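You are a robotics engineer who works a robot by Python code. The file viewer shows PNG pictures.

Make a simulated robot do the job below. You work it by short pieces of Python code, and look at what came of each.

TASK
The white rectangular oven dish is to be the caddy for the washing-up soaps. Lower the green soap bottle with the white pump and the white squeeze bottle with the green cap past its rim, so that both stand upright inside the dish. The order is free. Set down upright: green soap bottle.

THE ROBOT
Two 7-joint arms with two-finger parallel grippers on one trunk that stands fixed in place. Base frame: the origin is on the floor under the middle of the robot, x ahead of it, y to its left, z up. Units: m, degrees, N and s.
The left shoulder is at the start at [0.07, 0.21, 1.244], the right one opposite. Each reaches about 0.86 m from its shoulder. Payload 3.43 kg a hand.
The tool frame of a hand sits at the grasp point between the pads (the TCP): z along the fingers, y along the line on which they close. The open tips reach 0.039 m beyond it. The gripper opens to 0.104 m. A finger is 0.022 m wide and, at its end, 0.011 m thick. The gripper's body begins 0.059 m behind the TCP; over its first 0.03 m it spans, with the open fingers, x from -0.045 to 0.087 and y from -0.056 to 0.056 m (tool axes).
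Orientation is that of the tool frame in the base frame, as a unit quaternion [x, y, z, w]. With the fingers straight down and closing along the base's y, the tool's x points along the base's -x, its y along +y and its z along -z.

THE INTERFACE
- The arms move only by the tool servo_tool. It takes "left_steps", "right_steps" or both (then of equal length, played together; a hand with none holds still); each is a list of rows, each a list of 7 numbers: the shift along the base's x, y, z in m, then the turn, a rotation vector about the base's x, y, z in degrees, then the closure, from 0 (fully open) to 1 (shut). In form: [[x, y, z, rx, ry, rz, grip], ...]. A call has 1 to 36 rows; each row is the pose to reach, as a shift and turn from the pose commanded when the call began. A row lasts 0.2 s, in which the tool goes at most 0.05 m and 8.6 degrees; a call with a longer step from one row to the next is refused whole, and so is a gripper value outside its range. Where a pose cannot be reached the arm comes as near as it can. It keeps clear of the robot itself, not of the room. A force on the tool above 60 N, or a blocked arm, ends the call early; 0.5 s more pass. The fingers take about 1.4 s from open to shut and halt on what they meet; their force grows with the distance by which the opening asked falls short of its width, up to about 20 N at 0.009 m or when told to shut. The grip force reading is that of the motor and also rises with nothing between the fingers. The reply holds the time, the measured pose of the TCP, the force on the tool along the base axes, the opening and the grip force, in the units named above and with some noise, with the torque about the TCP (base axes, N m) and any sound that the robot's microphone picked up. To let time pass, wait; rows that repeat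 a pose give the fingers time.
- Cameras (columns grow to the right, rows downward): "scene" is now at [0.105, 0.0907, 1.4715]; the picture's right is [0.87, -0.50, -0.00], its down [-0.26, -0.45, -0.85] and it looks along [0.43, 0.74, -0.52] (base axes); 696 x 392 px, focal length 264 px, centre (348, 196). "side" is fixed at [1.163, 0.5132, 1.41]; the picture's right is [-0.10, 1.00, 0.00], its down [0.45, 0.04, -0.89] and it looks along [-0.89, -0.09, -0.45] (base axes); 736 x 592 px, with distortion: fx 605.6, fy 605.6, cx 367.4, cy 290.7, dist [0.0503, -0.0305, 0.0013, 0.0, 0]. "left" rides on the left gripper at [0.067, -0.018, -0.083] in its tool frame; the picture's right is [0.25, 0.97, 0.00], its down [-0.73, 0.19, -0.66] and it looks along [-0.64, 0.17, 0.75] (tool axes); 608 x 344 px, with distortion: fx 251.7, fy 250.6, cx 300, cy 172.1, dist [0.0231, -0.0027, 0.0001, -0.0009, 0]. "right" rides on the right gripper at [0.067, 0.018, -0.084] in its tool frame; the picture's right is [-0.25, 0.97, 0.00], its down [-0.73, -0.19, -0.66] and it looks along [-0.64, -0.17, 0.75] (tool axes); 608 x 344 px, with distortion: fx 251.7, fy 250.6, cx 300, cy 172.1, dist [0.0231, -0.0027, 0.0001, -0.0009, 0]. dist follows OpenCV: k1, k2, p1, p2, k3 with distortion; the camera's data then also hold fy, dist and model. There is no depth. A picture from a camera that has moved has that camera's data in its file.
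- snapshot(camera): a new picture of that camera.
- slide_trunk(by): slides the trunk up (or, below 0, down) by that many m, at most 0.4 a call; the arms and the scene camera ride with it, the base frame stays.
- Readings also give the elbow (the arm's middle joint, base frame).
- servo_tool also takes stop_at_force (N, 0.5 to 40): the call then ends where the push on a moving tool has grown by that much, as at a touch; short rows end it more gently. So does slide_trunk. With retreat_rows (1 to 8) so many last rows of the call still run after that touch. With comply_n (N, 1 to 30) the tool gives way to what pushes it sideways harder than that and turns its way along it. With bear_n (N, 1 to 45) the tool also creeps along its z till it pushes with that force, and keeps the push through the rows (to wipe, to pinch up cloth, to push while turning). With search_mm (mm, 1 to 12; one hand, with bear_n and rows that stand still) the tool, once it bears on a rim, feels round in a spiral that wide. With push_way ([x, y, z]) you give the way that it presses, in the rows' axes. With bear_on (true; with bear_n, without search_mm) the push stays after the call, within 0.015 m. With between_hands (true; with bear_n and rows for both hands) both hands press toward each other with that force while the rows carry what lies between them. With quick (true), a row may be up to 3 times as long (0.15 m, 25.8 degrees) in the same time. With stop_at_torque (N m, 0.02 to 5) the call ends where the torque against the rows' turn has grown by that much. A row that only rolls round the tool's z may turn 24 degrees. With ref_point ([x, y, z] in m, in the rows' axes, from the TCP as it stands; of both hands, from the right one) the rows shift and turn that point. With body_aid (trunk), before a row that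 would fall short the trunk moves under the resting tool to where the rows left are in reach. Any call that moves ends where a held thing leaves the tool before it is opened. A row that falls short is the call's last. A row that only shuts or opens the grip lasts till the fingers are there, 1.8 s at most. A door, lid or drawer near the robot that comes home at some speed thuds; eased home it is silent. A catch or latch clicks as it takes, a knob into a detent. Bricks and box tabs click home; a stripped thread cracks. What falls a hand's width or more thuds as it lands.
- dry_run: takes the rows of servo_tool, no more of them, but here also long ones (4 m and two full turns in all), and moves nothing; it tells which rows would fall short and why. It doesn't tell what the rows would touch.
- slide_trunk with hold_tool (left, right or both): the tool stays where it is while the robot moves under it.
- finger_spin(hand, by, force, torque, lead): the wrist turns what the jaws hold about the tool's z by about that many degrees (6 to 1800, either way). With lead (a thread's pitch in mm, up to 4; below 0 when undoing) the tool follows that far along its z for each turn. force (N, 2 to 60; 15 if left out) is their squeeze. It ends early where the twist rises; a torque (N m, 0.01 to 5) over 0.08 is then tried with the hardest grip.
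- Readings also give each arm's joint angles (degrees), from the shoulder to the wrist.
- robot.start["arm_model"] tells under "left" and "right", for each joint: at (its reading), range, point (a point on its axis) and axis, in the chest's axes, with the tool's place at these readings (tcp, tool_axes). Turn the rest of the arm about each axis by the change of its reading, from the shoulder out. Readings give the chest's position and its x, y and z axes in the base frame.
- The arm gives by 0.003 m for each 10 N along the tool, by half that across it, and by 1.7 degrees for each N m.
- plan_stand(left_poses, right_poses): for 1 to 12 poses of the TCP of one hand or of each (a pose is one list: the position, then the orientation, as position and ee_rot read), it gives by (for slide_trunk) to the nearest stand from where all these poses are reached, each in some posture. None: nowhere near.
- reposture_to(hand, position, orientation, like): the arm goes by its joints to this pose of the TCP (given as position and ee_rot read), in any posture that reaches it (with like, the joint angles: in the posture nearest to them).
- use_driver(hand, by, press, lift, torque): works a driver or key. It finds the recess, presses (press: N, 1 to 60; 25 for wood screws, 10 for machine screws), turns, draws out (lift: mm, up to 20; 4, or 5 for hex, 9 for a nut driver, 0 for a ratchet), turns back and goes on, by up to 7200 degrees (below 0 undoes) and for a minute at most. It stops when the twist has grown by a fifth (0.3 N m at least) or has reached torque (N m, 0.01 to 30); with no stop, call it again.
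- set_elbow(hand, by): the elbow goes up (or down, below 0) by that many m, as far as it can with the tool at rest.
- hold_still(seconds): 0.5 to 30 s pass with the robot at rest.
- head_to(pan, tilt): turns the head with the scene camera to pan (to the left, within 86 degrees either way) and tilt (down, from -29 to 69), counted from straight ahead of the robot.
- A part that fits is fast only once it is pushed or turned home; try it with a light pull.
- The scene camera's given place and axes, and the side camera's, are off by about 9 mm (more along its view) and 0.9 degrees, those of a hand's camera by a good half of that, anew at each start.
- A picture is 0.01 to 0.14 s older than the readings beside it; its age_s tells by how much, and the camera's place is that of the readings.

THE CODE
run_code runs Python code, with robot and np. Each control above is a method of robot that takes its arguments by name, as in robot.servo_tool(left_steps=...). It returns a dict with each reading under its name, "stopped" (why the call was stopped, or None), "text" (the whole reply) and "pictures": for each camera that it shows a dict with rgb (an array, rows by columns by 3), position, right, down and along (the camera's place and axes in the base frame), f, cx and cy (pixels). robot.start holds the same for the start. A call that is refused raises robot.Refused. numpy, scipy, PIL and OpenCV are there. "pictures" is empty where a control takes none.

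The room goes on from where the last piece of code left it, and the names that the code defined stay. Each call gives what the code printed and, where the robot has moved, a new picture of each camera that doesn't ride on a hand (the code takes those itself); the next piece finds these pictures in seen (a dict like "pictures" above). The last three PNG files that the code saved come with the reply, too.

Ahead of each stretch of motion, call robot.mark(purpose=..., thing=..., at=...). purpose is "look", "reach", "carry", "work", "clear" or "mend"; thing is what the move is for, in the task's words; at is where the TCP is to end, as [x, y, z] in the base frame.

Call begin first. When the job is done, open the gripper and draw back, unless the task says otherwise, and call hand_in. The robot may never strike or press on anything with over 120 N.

Request:
begin()

```text
The code runs in /workdir/runs/start0.
t: 0.0
left_position: [0.1922, 0.5754, 1.1967]
left_ee_rot: [0.0, 1.0, 0.0, -0.001]
left_force: [-0.2, -1.0, -0.6]
left_ft_torque: [-0.02, 0.03, 0.05]
left_grip_width: 0.1041
left_grip_force: 0.0
left_joint angles: [139.8, 17.7, 74.1, 110.1, 66.8, 41.7, 126.3]
left_elbow: [0.2765, 0.3472, 1.5023]
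right_position: [0.4409, 0.0751, 1.2485]
right_ee_rot: [0.0, 1.0, 0.0, 0.0]
right_force: [-0.5, 0.2, -0.1]
right_ft_torque: [-0.04, 0.04, 0.0]
right_grip_width: 0.1041
right_grip_force: 0.0
right_joint angles: [136.5, -7.1, -101.5, 78.0, -83.7, 48.6, 173.1]
right_elbow: [0.3167, -0.1368, 1.4914]
trunk travel left (down, up): [-0.739, 0.201]
chest position: [0.0037, 0.003, 1.2437]
chest axes: [[1.0, 0.0, -0.003], [0.0, 1.0, -0.0023], [0.003, 0.0023, 1.0]]
head pan, tilt: [59.9, 31.1]
at 0 s; pictures: scene, side
```

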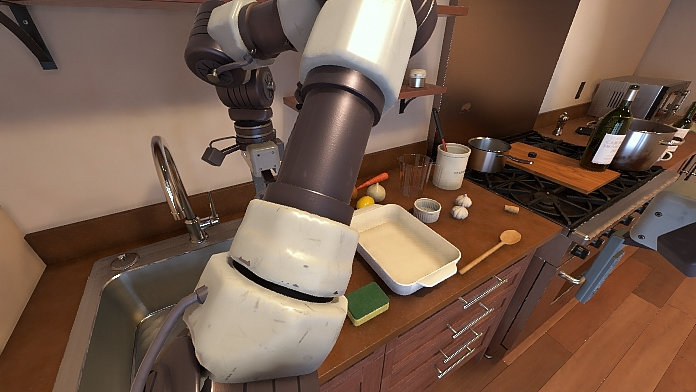

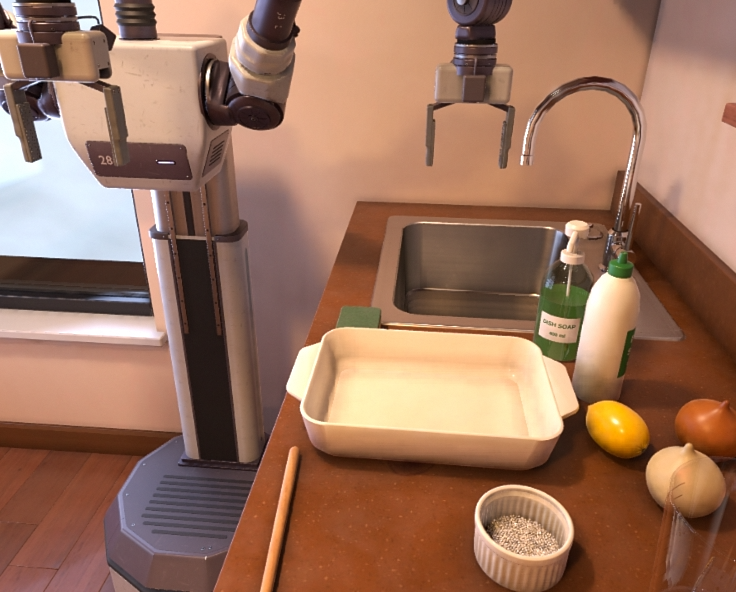

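```python
from PIL import Image
import cv2, json
print(robot.start.keys())
print(robot.start['arm_model'])
P={}
for c in ['scene','side','left','right']:
    r=robot.snapshot(camera=c); p=r['pictures'][c]; P[c]=p
    print(c,{k:v for k,v in p.items() if k!='rgb'})
def save(p,name,box=None,s=2):
    im=Image.fromarray(p['rgb'])
    if box: im=im.crop(box)
    im=im.resize((int(im.width*s),int(im.height*s)),Image.LANCZOS); im.save(name)
save(P['left'],'l.png'); save(P['right'],'r.png'); save(P['side'],'s.png',(480,190,700,450),4)
```

```text
dict_keys(['stopped', 'text', 't', 'left_position', 'left_ee_rot', 'left_force', 'left_ft_torque', 'left_grip_width', 'left_grip_force', 'left_joint angles', 'left_elbow', 'right_position', 'right_ee_rot', 'right_force', 'right_ft_torque', 'right_grip_width', 'right_grip_force', 'right_joint angles', 'right_elbow', 'trunk travel left (down, up)', 'chest position', 'chest axes', 'head pan, tilt', 'pictures', 'arm_model'])
{'left': {'at': [139.8, 17.72, 74.06, 110.12, 66.83, 41.73, 126.26], 'range': [[-66.0, 170.0], [-23.0, 147.0], [-147.0, 147.0], [2.0, 144.0], [-84.0, 84.0], [-115.0, 115.0], [-172.0, 172.0]], 'point': [[0.0663, 0.136, 0.0008], [0.0663, 0.2067, 0.0009], [0.1315, 0.2389, 0.0787], [0.2717, 0.342, 0.2588], [0.1545, 0.5288, 0.2135], [0.1846, 0.5697, 0.1573], [0.1848, 0.5699, 0.1023]], 'axis': [[0.0, -1.0, -0.0023], [-0.7658, -0.0015, 0.6431], [-0.6126, -0.3028, -0.7301], [-0.6826, -0.2631, 0.6818], [-0.4381, -0.5994, -0.6699], [-0.8064, 0.5914, -0.0019], [-0.0049, -0.0035, 1.0]], 'slides': [False, False, False, False, False, False, False], 'tcp': [0.1856, 0.5704, -0.0422], 'tool_axes': [[-1.0, 0.0, -0.0049], [-0.0001, 1.0, 0.0035], [0.0049, 0.0035, -1.0]]}, 'right': {'at': [136.52, -7.13, -101.53, 77.99, -83.69, 48.58, 173.05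], 'range': [[-66.0, 170.0], [-23.0, 147.0], [-147.0, 147.0], [2.0, 144.0], [-84.0, 84.0], [-115.0, 115.0], [-172.0, 172.0]], 'point': [[0.0663, -0.1417, 0.0001], [0.0663, -0.2123, 0.0], [0.1388, -0.1993, 0.0769], [0.3099, -0.1394, 0.2497], [0.3748, 0.0761, 0.2573], [0.4314, 0.0694, 0.2075], [0.4317, 0.0696, 0.1525]], 'axis': [[0.0, -1.0, -0.0023], [0.7277, 0.0016, -0.6859], [0.6806, 0.1225, 0.7223], [-0.73, 0.1969, 0.6545], [0.6528, -0.0827, 0.753], [0.1209, 0.9927, 0.0042], [0.0053, 0.0036, -1.0]], 'slides': [False, False, False, False, False, False, False], 'tcp': [0.4325, 0.0701, 0.008], 'tool_axes': [[-1.0, -0.0001, -0.0053], [-0.0001, 1.0, 0.0036], [0.0053, 0.0036, -1.0]]}}
scene {'position': array([0.105 , 0.0907, 1.4715]), 'right': array([ 0.8655, -0.501 , -0.0015]), 'down': array([-0.2615, -0.4493, -0.8542]), 'along': array([ 0.4273,  0.7397, -0.5199]), 'f': 264.3, 'cx': 348.0, 'cy': 196.0, 'age_s': 0.132}
side {'position': array([1.163 , 0.5132, 1.41  ]), 'right': array([-0.096 ,  0.9954,  0.    ]), 'down': array([ 0.4457,  0.043 , -0.8942]), 'along': array([-0.89  , -0.0859, -0.4477]), 'f': 605.6, 'cx': 367.4, 'cy': 290.7, 'fy': 605.6, 'dist': array([ 0.0503, -0.0305,  0.0013,  0.    ,  0.    ]), 'model': 'radial', 'age_s': 0.108}
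left {'position': array([0.1245, 0.5595, 1.2822]), 'right': array([-0.252 ,  0.9677, -0.0014]), 'down': array([0.7307, 0.1913, 0.6553]), 'along': array([ 0.6344,  0.1641, -0.7554]), 'f': 251.7, 'cx': 300.0, 'cy': 172.1, 'fy': 250.6, 'dist': array([ 0.0231, -0.0027,  0.0001, -0.0009,  0.    ]), 'model': 'radial', 'age_s': 0.119}
right {'position': array([0.3738, 0.0932, 1.332 ]), 'right': array([2.511e-01, 9.679e-01, 4.000e-04]), 'down': array([ 0.7303, -0.1898,  0.6562]), 'along': array([ 0.6352, -0.1645, -0.7547]), 'f': 251.7, 'cx': 300.0, 'cy': 172.1, 'fy': 250.6, 'dist': array([ 0.0231, -0.0027,  0.0001, -0.0009,  0.    ]), 'model': 'radial', 'age_s': 0.123}
at 0 s; pictures: l.png, r.png, s.png
```

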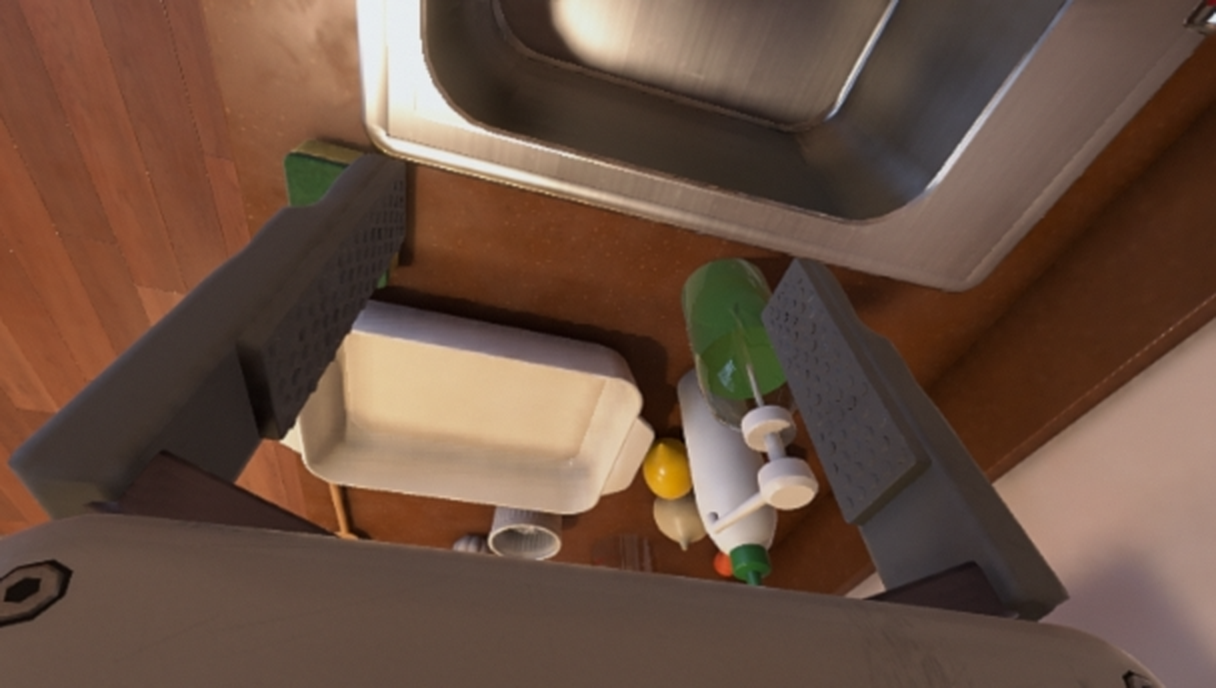

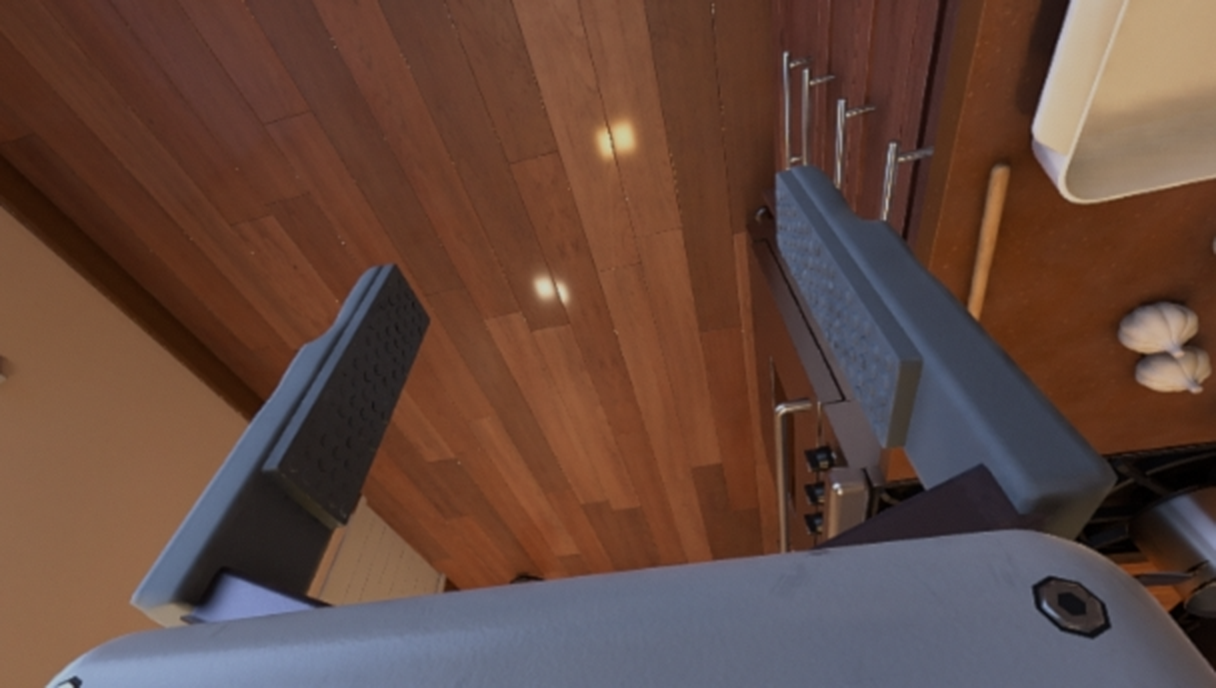

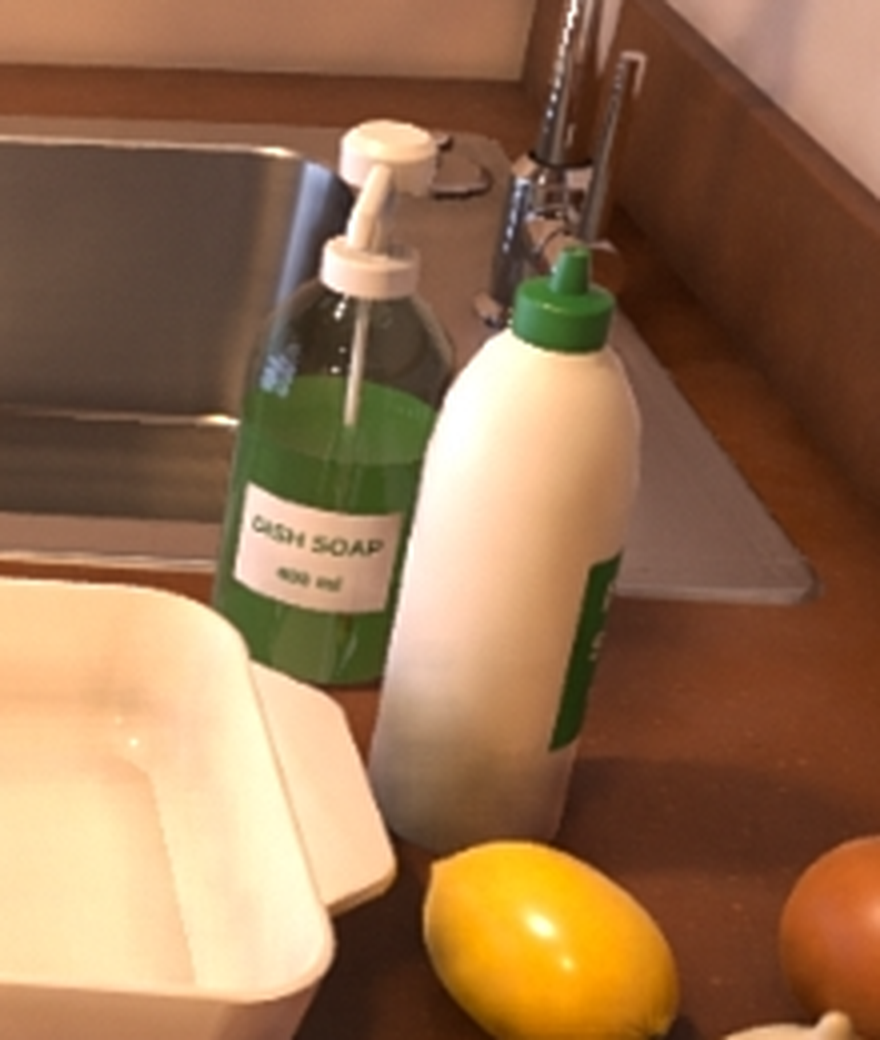

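```python
from scipy.spatial.transform import Rotation as R
def KD(p):
    K=np.array([[p['f'],0,p['cx']],[0,p.get('fy',p['f']),p['cy']],[0,0,1.]])
    return K,np.array(p.get('dist',np.zeros(5)),float)
def ray(p,u,v):
    K,D=KD(p)
    x,y=cv2.undistortPoints(np.array([[[u,v]]],float),K,D)[0,0]
    d=x*p['right']+y*p['down']+p['along']
    return np.array(p['position']),d/np.linalg.norm(d)
def proj(p,X):
    X=np.atleast_2d(X)-p['position']
    c=np.stack([X@p['right'],X@p['down'],X@p['along']],1)
    K,D=KD(p)
    return cv2.projectPoints(c.reshape(-1,1,3),np.zeros(3),np.zeros(3),K,D)[0].reshape(-1,2)
def tri(*obs):
    A=np.zeros((3,3));b=np.zeros(3);rs=[ray(*o) for o in obs]
    for o,d in rs:
        M=np.eye(3)-np.outer(d,d);A+=M;b+=M@o
    X=np.linalg.solve(A,b)
    return X.round(4),[round(float(np.linalg.norm(np.cross(X-o,d))),4) for o,d in rs]
def onz(p,u,v,z):
    o,d=ray(p,u,v);return (o+d*(z-o[2])/d[2]).round(4)
from PIL import ImageDraw
def grid(p,name,box,s=4,step=20,pts=None):
    im=Image.fromarray(p['rgb']).crop(box); im=im.resize((im.width*s,im.height*s),Image.BICUBIC)
    d=ImageDraw.Draw(im)
    for u in range((box[0]//step+1)*step,box[2],step):
        x=(u-box[0]+.5)*s; d.line([(x,0),(x,8)],fill='cyan'); d.text((x+2,8),str(u),fill='cyan')
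        for v in range((box[1]//step+1)*step,box[3],step):
            y=(v-box[1]+.5)*s; d.ellipse([x-1,y-1,x+1,y+1],fill='cyan')
    for v in range((box[1]//step+1)*step,box[3],step):
        y=(v-box[1]+.5)*s; d.text((2,y-5),str(v),fill='cyan')
    if pts is not None:
        for u,v in proj(p,np.array(pts)):
            x=(u-box[0]+.5)*s;y=(v-box[1]+.5)*s; d.ellipse([x-1.5,y-1.5,x+1.5,y+1.5],fill='red')
    im.save(name)
S,L,C,Rr=P['side'],P['left'],P['scene'],P['right']
print('pump top',tri((S,577,224),(L,395,245)))
print('collar top',tri((S,572.5,253),(L,384,214)))
print('cap top',tri((S,621,263),(L,375.5,284)))
print('ramekin',tri((S,524,518),(L,262,270),(C,427,205)))
print('lemon',tri((S,617,429),(L,334,234),(C,366,203)))
print('spoon end',tri((S,294,450),(Rr,500,85),(C,462,272)))
grid(L,'l.png',(320,115,430,305),6,10)
grid(L,'l2.png',(120,120,350,300),5,20)
grid(S,'s.png',(270,290,600,490),4,20)
```

```text
pump top (array([0.3427, 0.7273, 1.1164]), [0.0021, 0.0021])
collar top (array([0.3427, 0.727 , 1.0719]), [0.0009, 0.0009])
cap top (array([0.4533, 0.758 , 1.1077]), [0.0022, 0.0022])
ramekin (array([0.7322, 0.62  , 0.9634]), [0.0015, 0.0015, 0.0023])
lemon (array([0.5665, 0.7534, 0.9465]), [0.0047, 0.0007, 0.0053])
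spoon end (array([0.6198, 0.3721, 0.9231]), [0.0022, 0.0035, 0.0032])
at 0 s; pictures: l.png, l2.png, s.png
```

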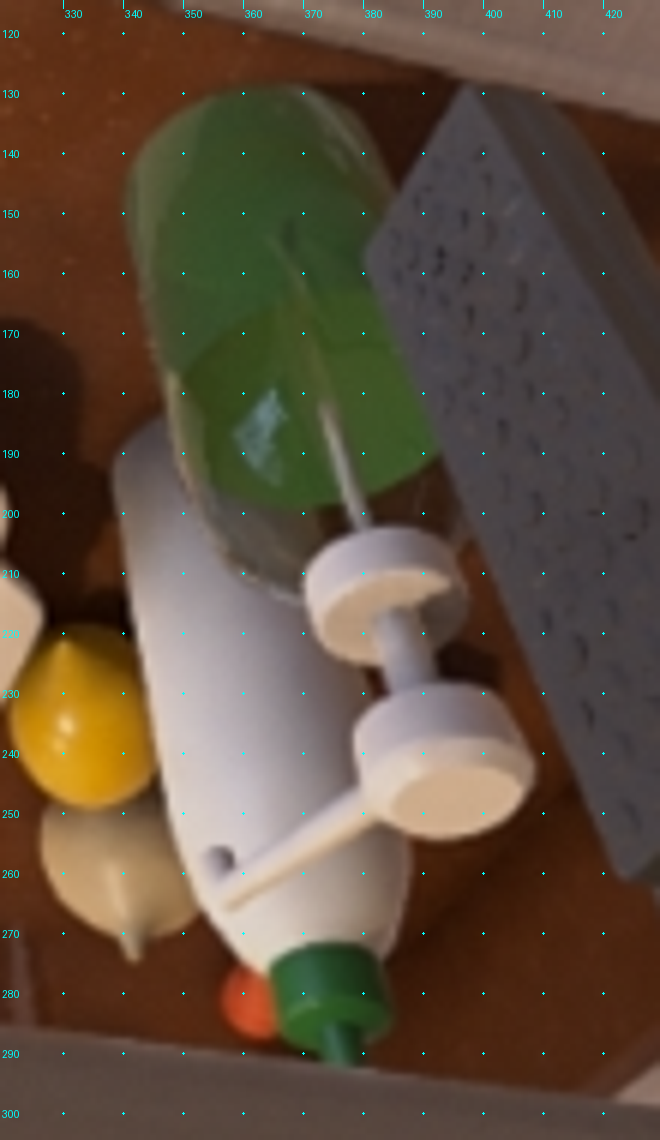

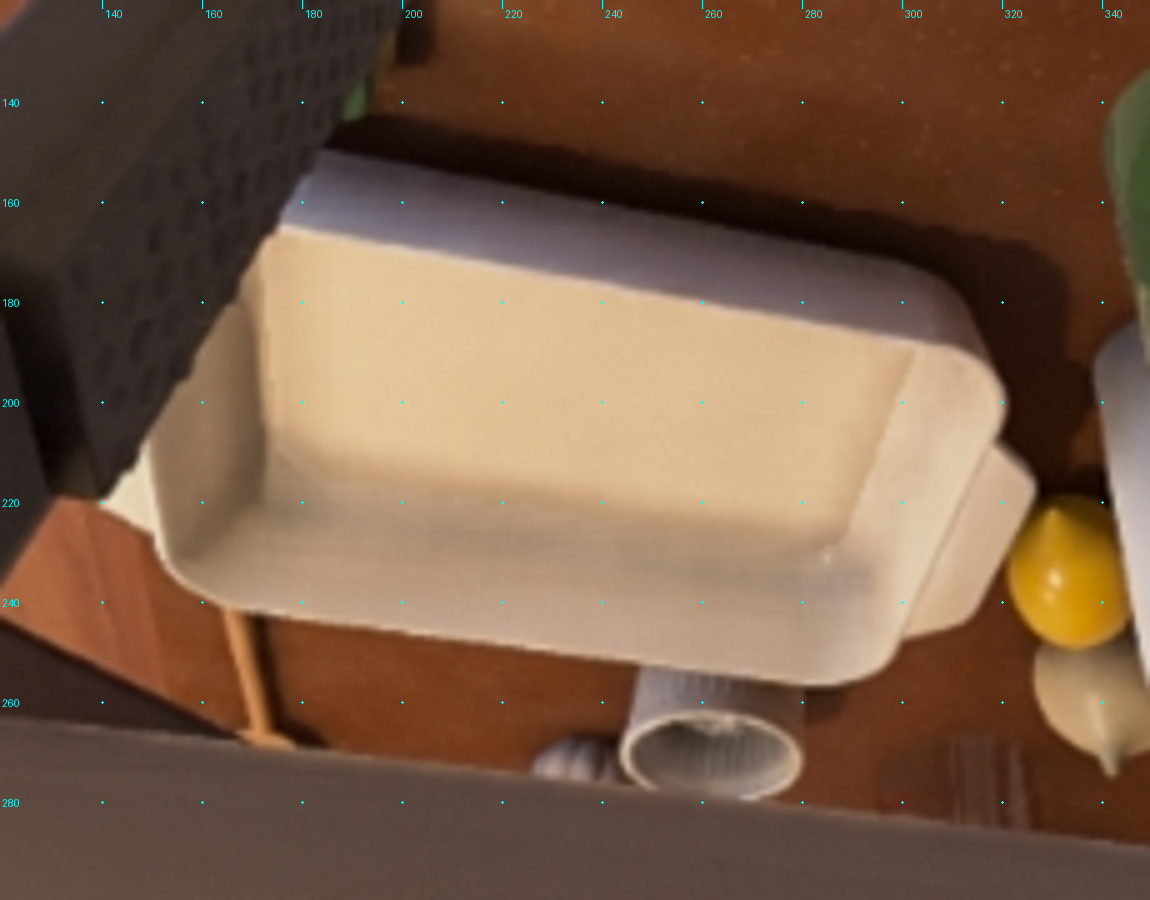

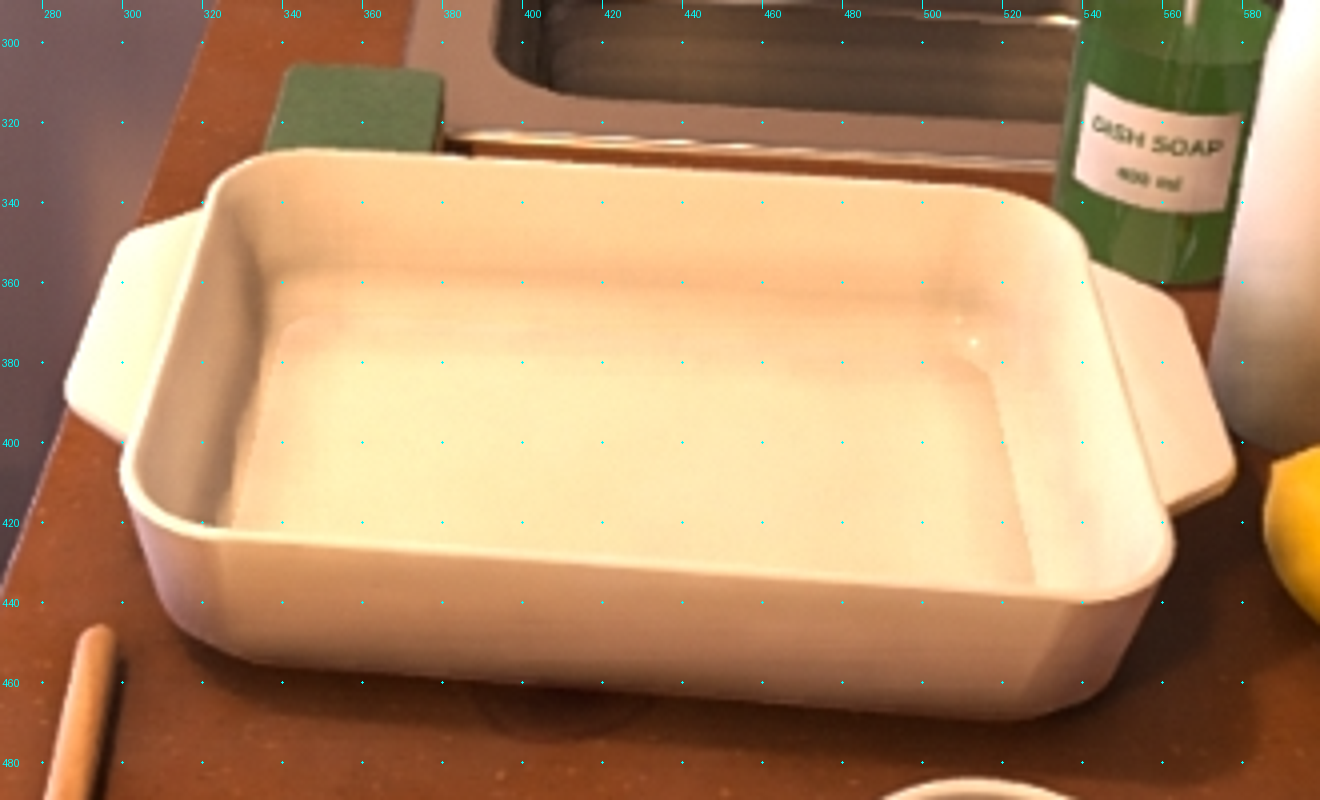

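```python
print('handle far corner',tri((S,563.5,364),(L,326.5,216)))
print('handle near corner',tri((S,577.5,409),(L,313.5,243.5)))
print('handle root',tri((S,542,354.5),(L,319,208)),tri((S,561.5,417),(L,300,247)))
print('sink corner',tri((S,682,339),(L,482,145)))
print('sponge corner',tri((S,341,307),(L,144,78)))
print('nozzle', tri((S,569.5,246),(L,357,264.5)))
for z in (0.975,0.98):
    print([onz(S,u,v,z) for u,v in [(345,327),(510,336),(541,352),(562,420),(545,439),(325,423),(300,403),(321,342)]])
    print([onz(L,u,v,z) for u,v in [(177,166),(305,188),(319,205),(299,249),(280,256),(168,241),(151,226)]])
for z in (0.91,0.915,0.92):
    print(z,'green front',onz(S,562,360.5,z),'green back',onz(L,358,129,z),'white front',onz(S,597,404,z),'dish base',onz(S,430,462,z),onz(L,240,160,z))
def cyl(c,r,zs):
    return [[c[0]+r*np.cos(a),c[1]+r*np.sin(a),z] for z in zs for a in np.linspace(0,2*np.pi,36,endpoint=False)]
pts=cyl((0.343,0.727),0.034,[0.917,0.97,1.025])+cyl((0.453,0.758),0.031,[0.917,0.99,1.06])
grid(S,'s.png',(500,200,680,420),5,20,pts)
grid(L,'l.png',(320,115,430,305),6,10,pts)
save(C,'c.png',(130,0,560,330),3)
```

```text
handle far corner (array([0.4793, 0.703 , 0.9728]), [0.0009, 0.0009])
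handle near corner (array([0.5727, 0.703 , 0.9732]), [0.003, 0.003])
handle root (array([0.4595, 0.6804, 0.9735]), [0.0023, 0.0023]) (array([0.5922, 0.6797, 0.9745]), [0.0013, 0.0013])
sink corner (array([0.2914, 0.9286, 0.9132]), [0.0032, 0.0032])
sponge corner (array([0.3004, 0.3882, 0.9435]), [0.0017, 0.0017])
nozzle (array([0.4056, 0.7073, 1.1091]), [0.0033, 0.0033])
[array([0.4169, 0.409 , 0.975 ]), array([0.4193, 0.6409, 0.975 ]), array([0.4571, 0.677 , 0.975 ]), array([0.5988, 0.6776, 0.975 ]), array([0.6333, 0.6534, 0.975 ]), array([0.6306, 0.4143, 0.975 ]), array([0.5975, 0.3795, 0.975 ]), array([0.4607, 0.3815, 0.975 ])]
[array([0.4191, 0.4358, 0.975 ]), array([0.4153, 0.6436, 0.975 ]), array([0.4509, 0.6798, 0.975 ]), array([0.6002, 0.6807, 0.975 ]), array([0.6388, 0.6462, 0.975 ]), array([0.6388, 0.4067, 0.975 ]), array([0.5929, 0.3786, 0.975 ])]
[array([0.4255, 0.4102, 0.98  ]), array([0.4278, 0.6394, 0.98  ]), array([0.4652, 0.6751, 0.98  ]), array([0.6053, 0.6757, 0.98  ]), array([0.6394, 0.6518, 0.98  ]), array([0.6367, 0.4155, 0.98  ]), array([0.604, 0.381, 0.98 ]), array([0.4688, 0.383 , 0.98  ])]
[array([0.4143, 0.4378, 0.98  ]), array([0.4106, 0.6422, 0.98  ]), array([0.4455, 0.6779, 0.98  ]), array([0.5925, 0.6788, 0.98  ]), array([0.6304, 0.6448, 0.98  ]), array([0.6305, 0.4091, 0.98  ]), array([0.5853, 0.3815, 0.98  ])]
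0.91 green front [0.3725 0.7287 0.91  ] green back [0.3178 0.7112 0.91  ] white front [0.4754 0.7547 0.91  ] dish base [0.6092 0.5336 0.91  ] [0.4364 0.5239 0.91  ]
0.915 green front [0.3804 0.7265 0.915 ] green back [0.3152 0.7092 0.915 ] white front [0.4823 0.7523 0.915 ] dish base [0.6148 0.5334 0.915 ] [0.4322 0.5243 0.915 ]
0.92 green front [0.3883 0.7244 0.92  ] green back [0.3126 0.7072 0.92  ] white front [0.4892 0.7499 0.92  ] dish base [0.6203 0.5332 0.92  ] [0.428  0.5248 0.92  ]
at 0 s; pictures: s.png, l.png, c.png
```

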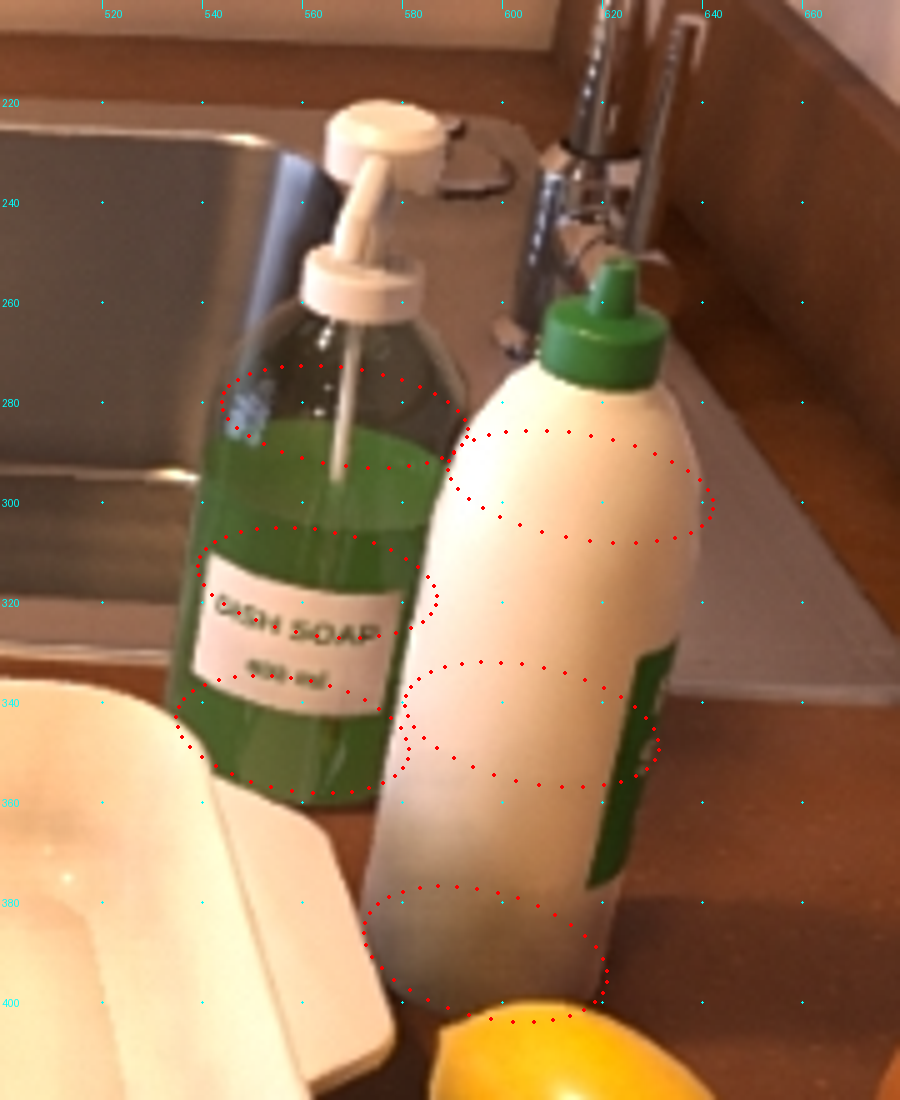

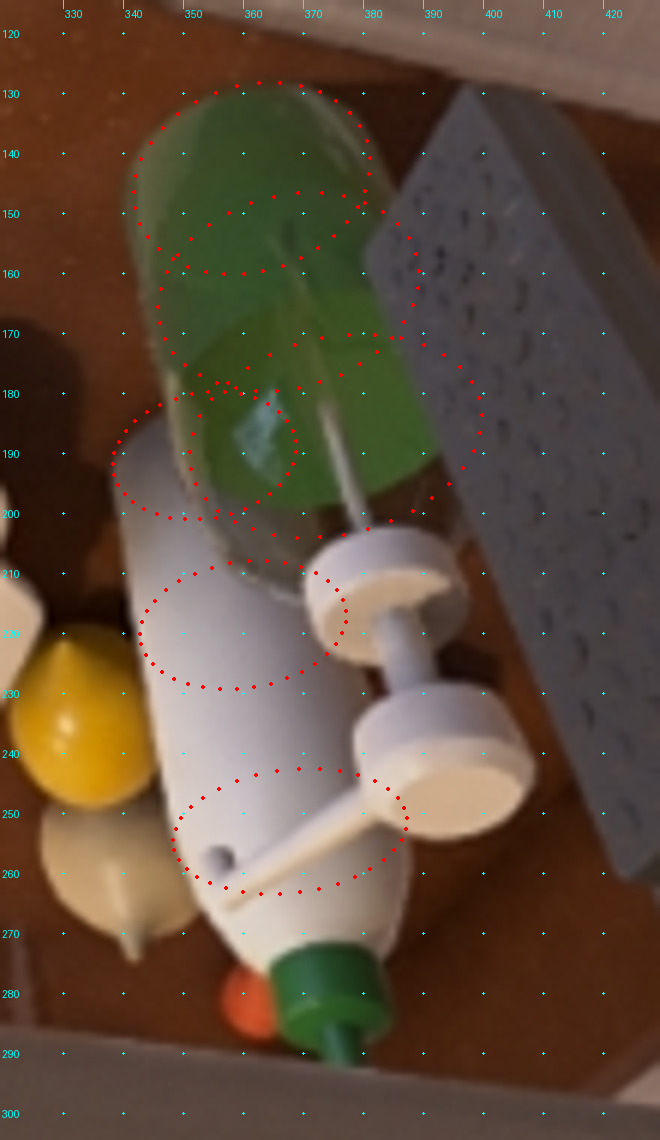

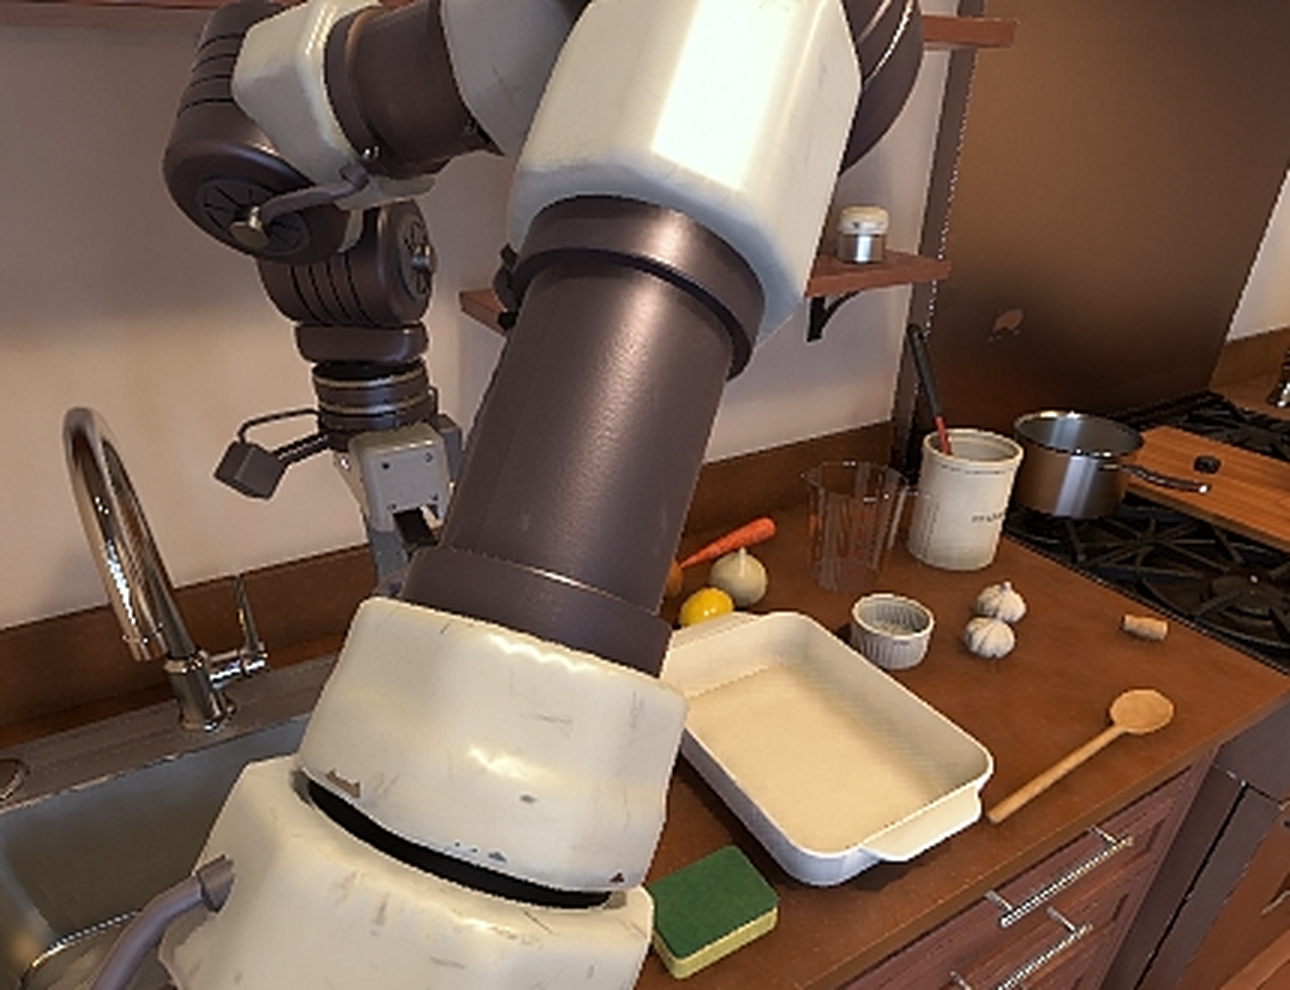

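```python
print('spout',tri((S,525,164),(C,179,218)),'tap base',tri((S,612,268),(C,199,240)),'tap top',tri((S,590,81),(C,156,139)),'lever',tri((S,637,204),(C,210,192)))
print('shelf corner',tri((S,724,105),(C,446,87)))
from scipy.spatial.transform import Slerp
def ori(az,pitch):
    a,t=np.radians([az,pitch])
    z=np.array([np.cos(a)*np.cos(t),np.sin(a)*np.cos(t),-np.sin(t)])
    x=np.array([np.cos(a)*np.sin(t),np.sin(a)*np.sin(t),np.cos(t)])
    return R.from_matrix(np.stack([x,np.cross(z,x),z],1))
def hd(az): return np.array([np.cos(np.radians(az)),np.sin(np.radians(az)),0])
M=robot.start['arm_model']['left']
chest=np.array(robot.start['chest position']);CA=np.array(robot.start['chest axes']).T
def fk(q):
    Rm=np.eye(3);t=np.zeros(3);pts=[]
    for i in range(7):
        p=np.array(M['point'][i]);a=np.array(M['axis'][i]);a=a/np.linalg.norm(a)
        pts.append(chest+CA@(Rm@p+t))
        Ri=R.from_rotvec(a*np.radians(q[i]-M['at'][i])).as_matrix()
        t=t+Rm@(p-Ri@p);Rm=Rm@Ri
    return chest+CA@(Rm@np.array(M['tcp'])+t),R.from_matrix(CA@Rm@np.array(M['tool_axes']).T),np.array(pts)
from scipy.optimize import least_squares
lo,hi=np.array(M['range']).T
def ik(p,r,q0):
    def f(q):
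        a,b,_=fk(q);return np.r_[(a-p)*100,(b*r.inv()).as_rotvec()*30,(q-q0)*0.003]
    s=least_squares(f,np.clip(q0,lo+1.01,hi-1.01),bounds=(lo+1,hi-1));return s.x,np.linalg.norm(s.fun[:6])
p0=np.array(robot.start['left_position']);r0=R.from_quat(robot.start['left_ee_rot'])
G=np.array([0.345,0.727,1.0]);W=np.array([0.452,0.757,1.02])
keys=[(G-0.11*hd(48)+[0,0,0.04],ori(48,20)),(G-0.005*hd(48),ori(48,20)),(G+[0,-0.01,0.09],ori(48,20)),(np.array([0.535,0.465,1.1]),ori(25,20)),(np.array([0.535,0.465,1.006]),ori(25,20)),(np.array([0.535,0.465,1.05])-0.1*hd(25),ori(25,20)),(W-0.11*hd(48)+[0,0,0.04],ori(48,20)),(W,ori(48,20)),(W+[0,0,0.09],ori(48,20)),(np.array([0.515,0.6,1.11]),ori(28,20)),(np.array([0.515,0.6,1.026]),ori(28,20))]
q=np.array(M['at']);pp,rp=p0,r0
for p,r in keys:
    sl=Slerp([0,1],R.concatenate([rp,r]))
    for s in np.linspace(0,1,12)[1:]:
        q,e=ik(pp+(p-pp)*s,sl(s),q)
    print(q.round(0),round(e,3),fk(q)[2][3].round(3))
    pp,rp=p,r
def mk(poses,p0,r0,g):
    g=np.broadcast_to(g,len(poses))
    return [[*map(float,p-p0),*map(float,(r*r0.inv()).as_rotvec(degrees=True)),float(gi)] for (p,r),gi in zip(poses,g)]
rows=mk(keys,p0,r0,0);print(np.round(rows[0],3))
print(robot.dry_run(left_steps=rows)['text'])
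```

```text
spout (array([0.0171, 0.7001, 1.1159]), [0.0035, 0.0035]) tap base (array([0.0171, 0.892 , 0.9097]), [0.0021, 0.0021]) tap top (array([0.0205, 0.7924, 1.2681]), [0.0075, 0.0075]) lever (array([0.089 , 0.8889, 1.0672]), [0.0032, 0.0032])
shelf corner (array([0.7849, 0.6793, 1.3429]), [0.0052, 0.0052])
[169.  68.  97. 129.  83. -51. -92.] 0.391 [0.094 0.55  1.347]
[168.  71. 116. 106.  42. -49. -59.] 0.0 [0.101 0.554 1.328]
[169.  54. 114. 114.  34. -47. -46.] 0.0 [0.117 0.514 1.423]
[132.  16. 146. 126.  32. -63. -17.] 0.002 [0.336 0.323 1.452]
[112.  10. 146. 119.  28. -75.  -0.] 0.009 [0.401 0.288 1.349]
[ 90. -22. 117. 142.  15. -92.  57.] 0.001 [0.409 0.102 1.23 ]
[ 68.   5.  96. 118.   4. -78.  97.] 0.001 [0.395 0.272 1.111]
[ 69.  14.  99.  90.   1. -59.  97.] 0.0 [0.383 0.324 1.118]
[ 67.  16.  77.  95.  24. -65.  96.] 0.0 [0.379 0.333 1.118]
[ 59.   0.  67. 112.  29. -84.  96.] 0.0 [0.381 0.24  1.073]
[ 77.  -2. 102. 107.  10. -78.  76.] 0.0 [0.415 0.226 1.155]
[ 7.90000e-02  7.00000e-02 -1.57000e-01  7.82810e+01  3.48530e+01
 -1.12035e+02  0.00000e+00]
left hand would fall short: row 6, 7, 8 (row 6: the arm would meet the other arm; short by 0.085 m and 0.0 degrees; another posture of the arm reaches the last pose; with body_aid the robot looks for a place from which the rows are in reach)
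at 0 s; pictures: scene, side
```

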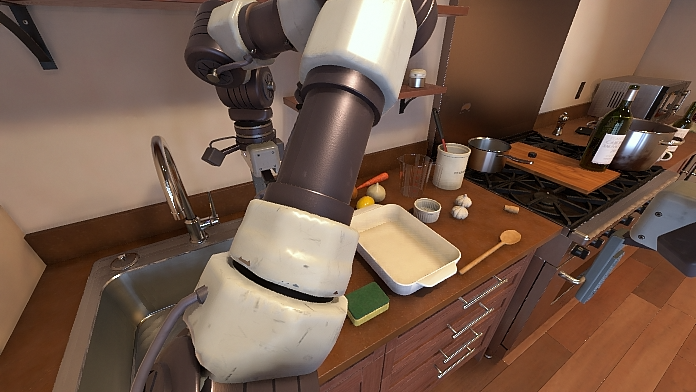

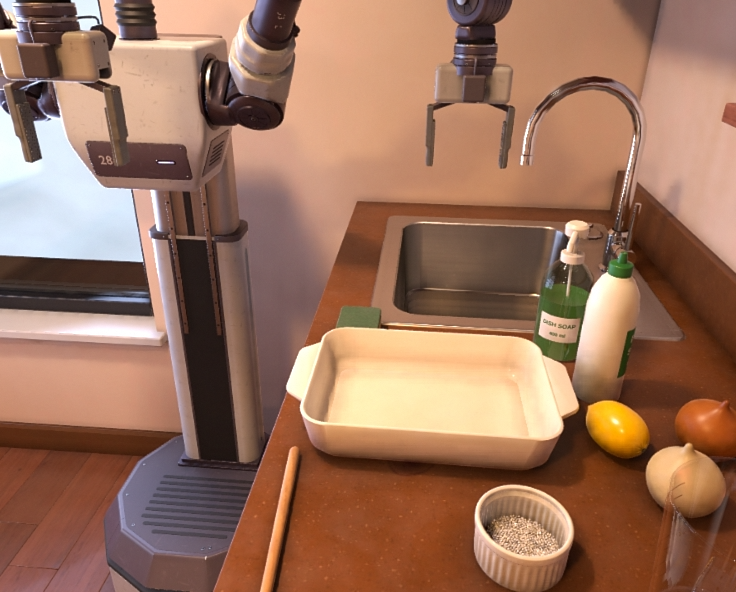

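```python
rng=np.random.default_rng(0)
def family(p,r,dz=0,n=40):
    out=[]
    for _ in range(n):
        q,e=ik(p-[0,0,dz],r,rng.uniform(lo,hi))
        if e<0.05: out.append(q)
    out.sort(key=lambda q:q[0]);last=None
    for q in out:
        if last is None or np.abs(q-last).max()>15:
            print('   ',q.round(0),(fk(q)[2][3]+[0,0,dz]).round(2),'margin',np.minimum(q-lo,hi-q).min().round(0));last=q
np.set_printoptions(suppress=True,linewidth=160)
for k in (0,1,4,5):
    print(k,keys[k][0].round(3));family(*keys[k])
print(robot.dry_run(left_steps=rows[:2]))
```

```text
0 [0.271 0.645 1.04 ]
    [ -65.   41.   57.  130.   -4.  -48. -104.] [-0.15  0.46  1.12] margin 1.0
    [ -59.  128.  -32.  129.  -83. -102.   85.] [0.26 0.5  1.33] margin 1.0
    [ -51.   34.   62.  130.  -21.  -48. -106.] [-0.14  0.43  1.06] margin 14.0
    [ -26.   25.   74.  130.  -53.  -49. -110.] [-0.06  0.39  0.96] margin 14.0
    [  -9.   22.   84.  129.  -74.  -50. -112.] [0.02 0.37 0.93] margin 10.0
    [  32.   15.   74.  129.   79. -102.   68.] [0.25 0.33 0.96] margin 5.0
    [  53.   12.   92.  130.   45. -100.   71.] [0.34 0.31 1.04] margin 14.0
    [  58.  117. -119.  130.   49.  -49.  -98.] [-0.05  0.54  1.3 ] margin 14.0
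    [  62.   13.  100.  130.   30. -100.   73.] [0.37 0.32 1.08] margin 14.0
    [  81.   19.  117.  130.   -4. -100.   77.] [0.39 0.35 1.18] margin 14.0
    [  87.  126. -125.  130.   26.  -48. -101.] [-0.12  0.51  1.24] margin 14.0
    [  93.   26.  127.  130.  -26. -100.   79.] [0.38 0.39 1.24] margin 14.0
    [ 130.  146. -118.  130.  -22.  -48. -106.] [-0.14  0.43  1.05] margin 1.0
1 [0.342 0.723 1.   ]
    [-65.  60.  45. 107.   7. -40. -97.] [-0.06  0.53  1.16] margin 1.0
    [-41. 118. -53. 105.  51. -55. -46.] [0.18 0.53 1.34] margin 25.0
    [ -5. 108. -68. 106.  40. -48. -62.] [0.09 0.56 1.32] margin 38.0
    [ 33. 105. -92. 106.  32. -45. -71.] [0.03 0.56 1.3 ] margin 38.0
    [ 41.  16. 103. 104. -60. -66. 171.] [0.28 0.33 0.99] margin 1.0
    [ 43. 105. -99. 107.  30. -45. -73.] [0.02 0.56 1.29] margin 37.0
    [  74.  108. -119.  107.   23.  -43.  -81.] [-0.01  0.56  1.25] margin 28.0
    [ 75.  19. 118. 107. -17. -79.  93.] [0.38 0.35 1.15] margin 29.0
    [  79.  109. -122.  107.   22.  -42.  -82.] [-0.02  0.55  1.24] margin 25.0
    [ 80.  21. 114. 107.  12. -79.  63.] [0.39 0.36 1.18] margin 33.0
    [ 84.  24. 113. 106.  31. -78.  43.] [0.38 0.38 1.2 ] margin 34.0
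    [ 89.  29. 113. 105.  49. -76.  20.] [0.37 0.41 1.23] margin 34.0
    [ 101.  114. -132.  107.   14.  -41.  -90.] [-0.05  0.54  1.2 ] margin 15.0
    [121.  53. 127. 104.  57. -60. -33.] [0.24 0.51 1.33] margin 20.0
    [ 126.  126. -135.  107.    0.  -40. -104.] [-0.07  0.51  1.12] margin 12.0
    [130.  58. 127. 105.  54. -57. -40.] [0.21 0.52 1.34] margin 20.0
    [169.  71. 115. 106.  41. -49. -60.] [0.1  0.55 1.33] margin 1.0
4 [0.535 0.465 1.006]
    [-64. 117.   8. 119.  39. -65. -78.] [0.23 0.52 1.29] margin 2.0
    [-62. 146. -19. 119.  44. -71. -45.] [0.34 0.42 1.36] margin 1.0
    [  -2.   35.   10.  120.   -1.  -59. -142.] [0.09 0.42 0.96] margin 24.0
    [   3.   67.  -24.  120.   18.  -60. -116.] [0.11 0.53 1.09] margin 24.0
    [  13.    2.   39.  120.  -22.  -61. -171.] [0.17 0.24 0.9 ] margin 1.0
    [  25.   76.  -55.  120.   24.  -61. -106.] [0.13 0.55 1.15] margin 24.0
    [ 27. -12.  59. 119. -32. -63. 171.] [0.24 0.16 0.94] margin 1.0
    [  30.   77.  -62.  120.   25.  -61. -105.] [0.14 0.55 1.16] margin 24.0
    [ 34. -16.  68. 119. -36. -64. 164.] [0.27 0.14 0.96] margin 7.0
    [  35.   78.  -68.  120.   26.  -61. -104.] [0.14 0.55 1.17] margin 24.0
    [  51.   79.  -86.  119.   28.  -62. -101.] [0.15 0.55 1.18] margin 25.0
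    [ 52. -22.  91. 119. -43. -67. 145.] [0.34 0.1  1.04] margin 1.0
    [  59.   79.  -95.  119.   29.  -62. -100.] [0.15 0.55 1.19] margin 25.0
    [ 66. -22. 107. 119. -45. -70. 131.] [0.38 0.1  1.1 ] margin 1.0
    [  71.   78. -110.  119.   30.  -62.  -98.] [0.16 0.55 1.2 ] margin 25.0
    [ 85. -17. 128. 119. -39. -73. 101.] [0.41 0.13 1.2 ] margin 6.0
    [ 98.  -9. 139. 120. -20. -75.  68.] [0.42 0.17 1.27] margin 8.0
    [ 101.   74. -146.  119.   34.  -63.  -90.] [0.19 0.55 1.24] margin 1.0
    [111.   7. 145. 120.  23. -75.   8.] [0.41 0.27 1.34] margin 2.0
5 [0.444 0.423 1.05 ]
    [-51. 133.   5. 143. -44. -89.  10.] [0.28 0.47 1.37] margin 1.0
    [ -15.   39.   18.  142.  -12.  -72. -126.] [0.03 0.44 0.98] margin 2.0
    [ -14.   42.    5.  142.   25.  -72. -154.] [0.03 0.45 0.98] margin 2.0
    [ -14.   38.   20.  142.  -17.  -72. -123.] [0.03 0.44 0.97] margin 2.0
    [ -12.   39.   24.  143.  -34.  -72. -108.] [0.04 0.44 0.97] margin 1.0
    [ -9.  40.  26. 143. -51. -72. -93.] [0.06 0.45 0.98] margin 1.0
    [ 34. -20.  48. 143.  53. -87.  88.] [0.28 0.11 0.97] margin 1.0
    [ 90. -22. 117. 142.  16. -92.  56.] [0.41 0.1  1.23] margin 1.0
    [112.  -2. 146. 142.  -6. -93.  40.] [0.41 0.21 1.35] margin 1.0
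{'stopped': None, 'text': 'every row is in reach', 'every row is in reach': '', 'pictures': {}}
at 0 s; pictures: scene, side
```

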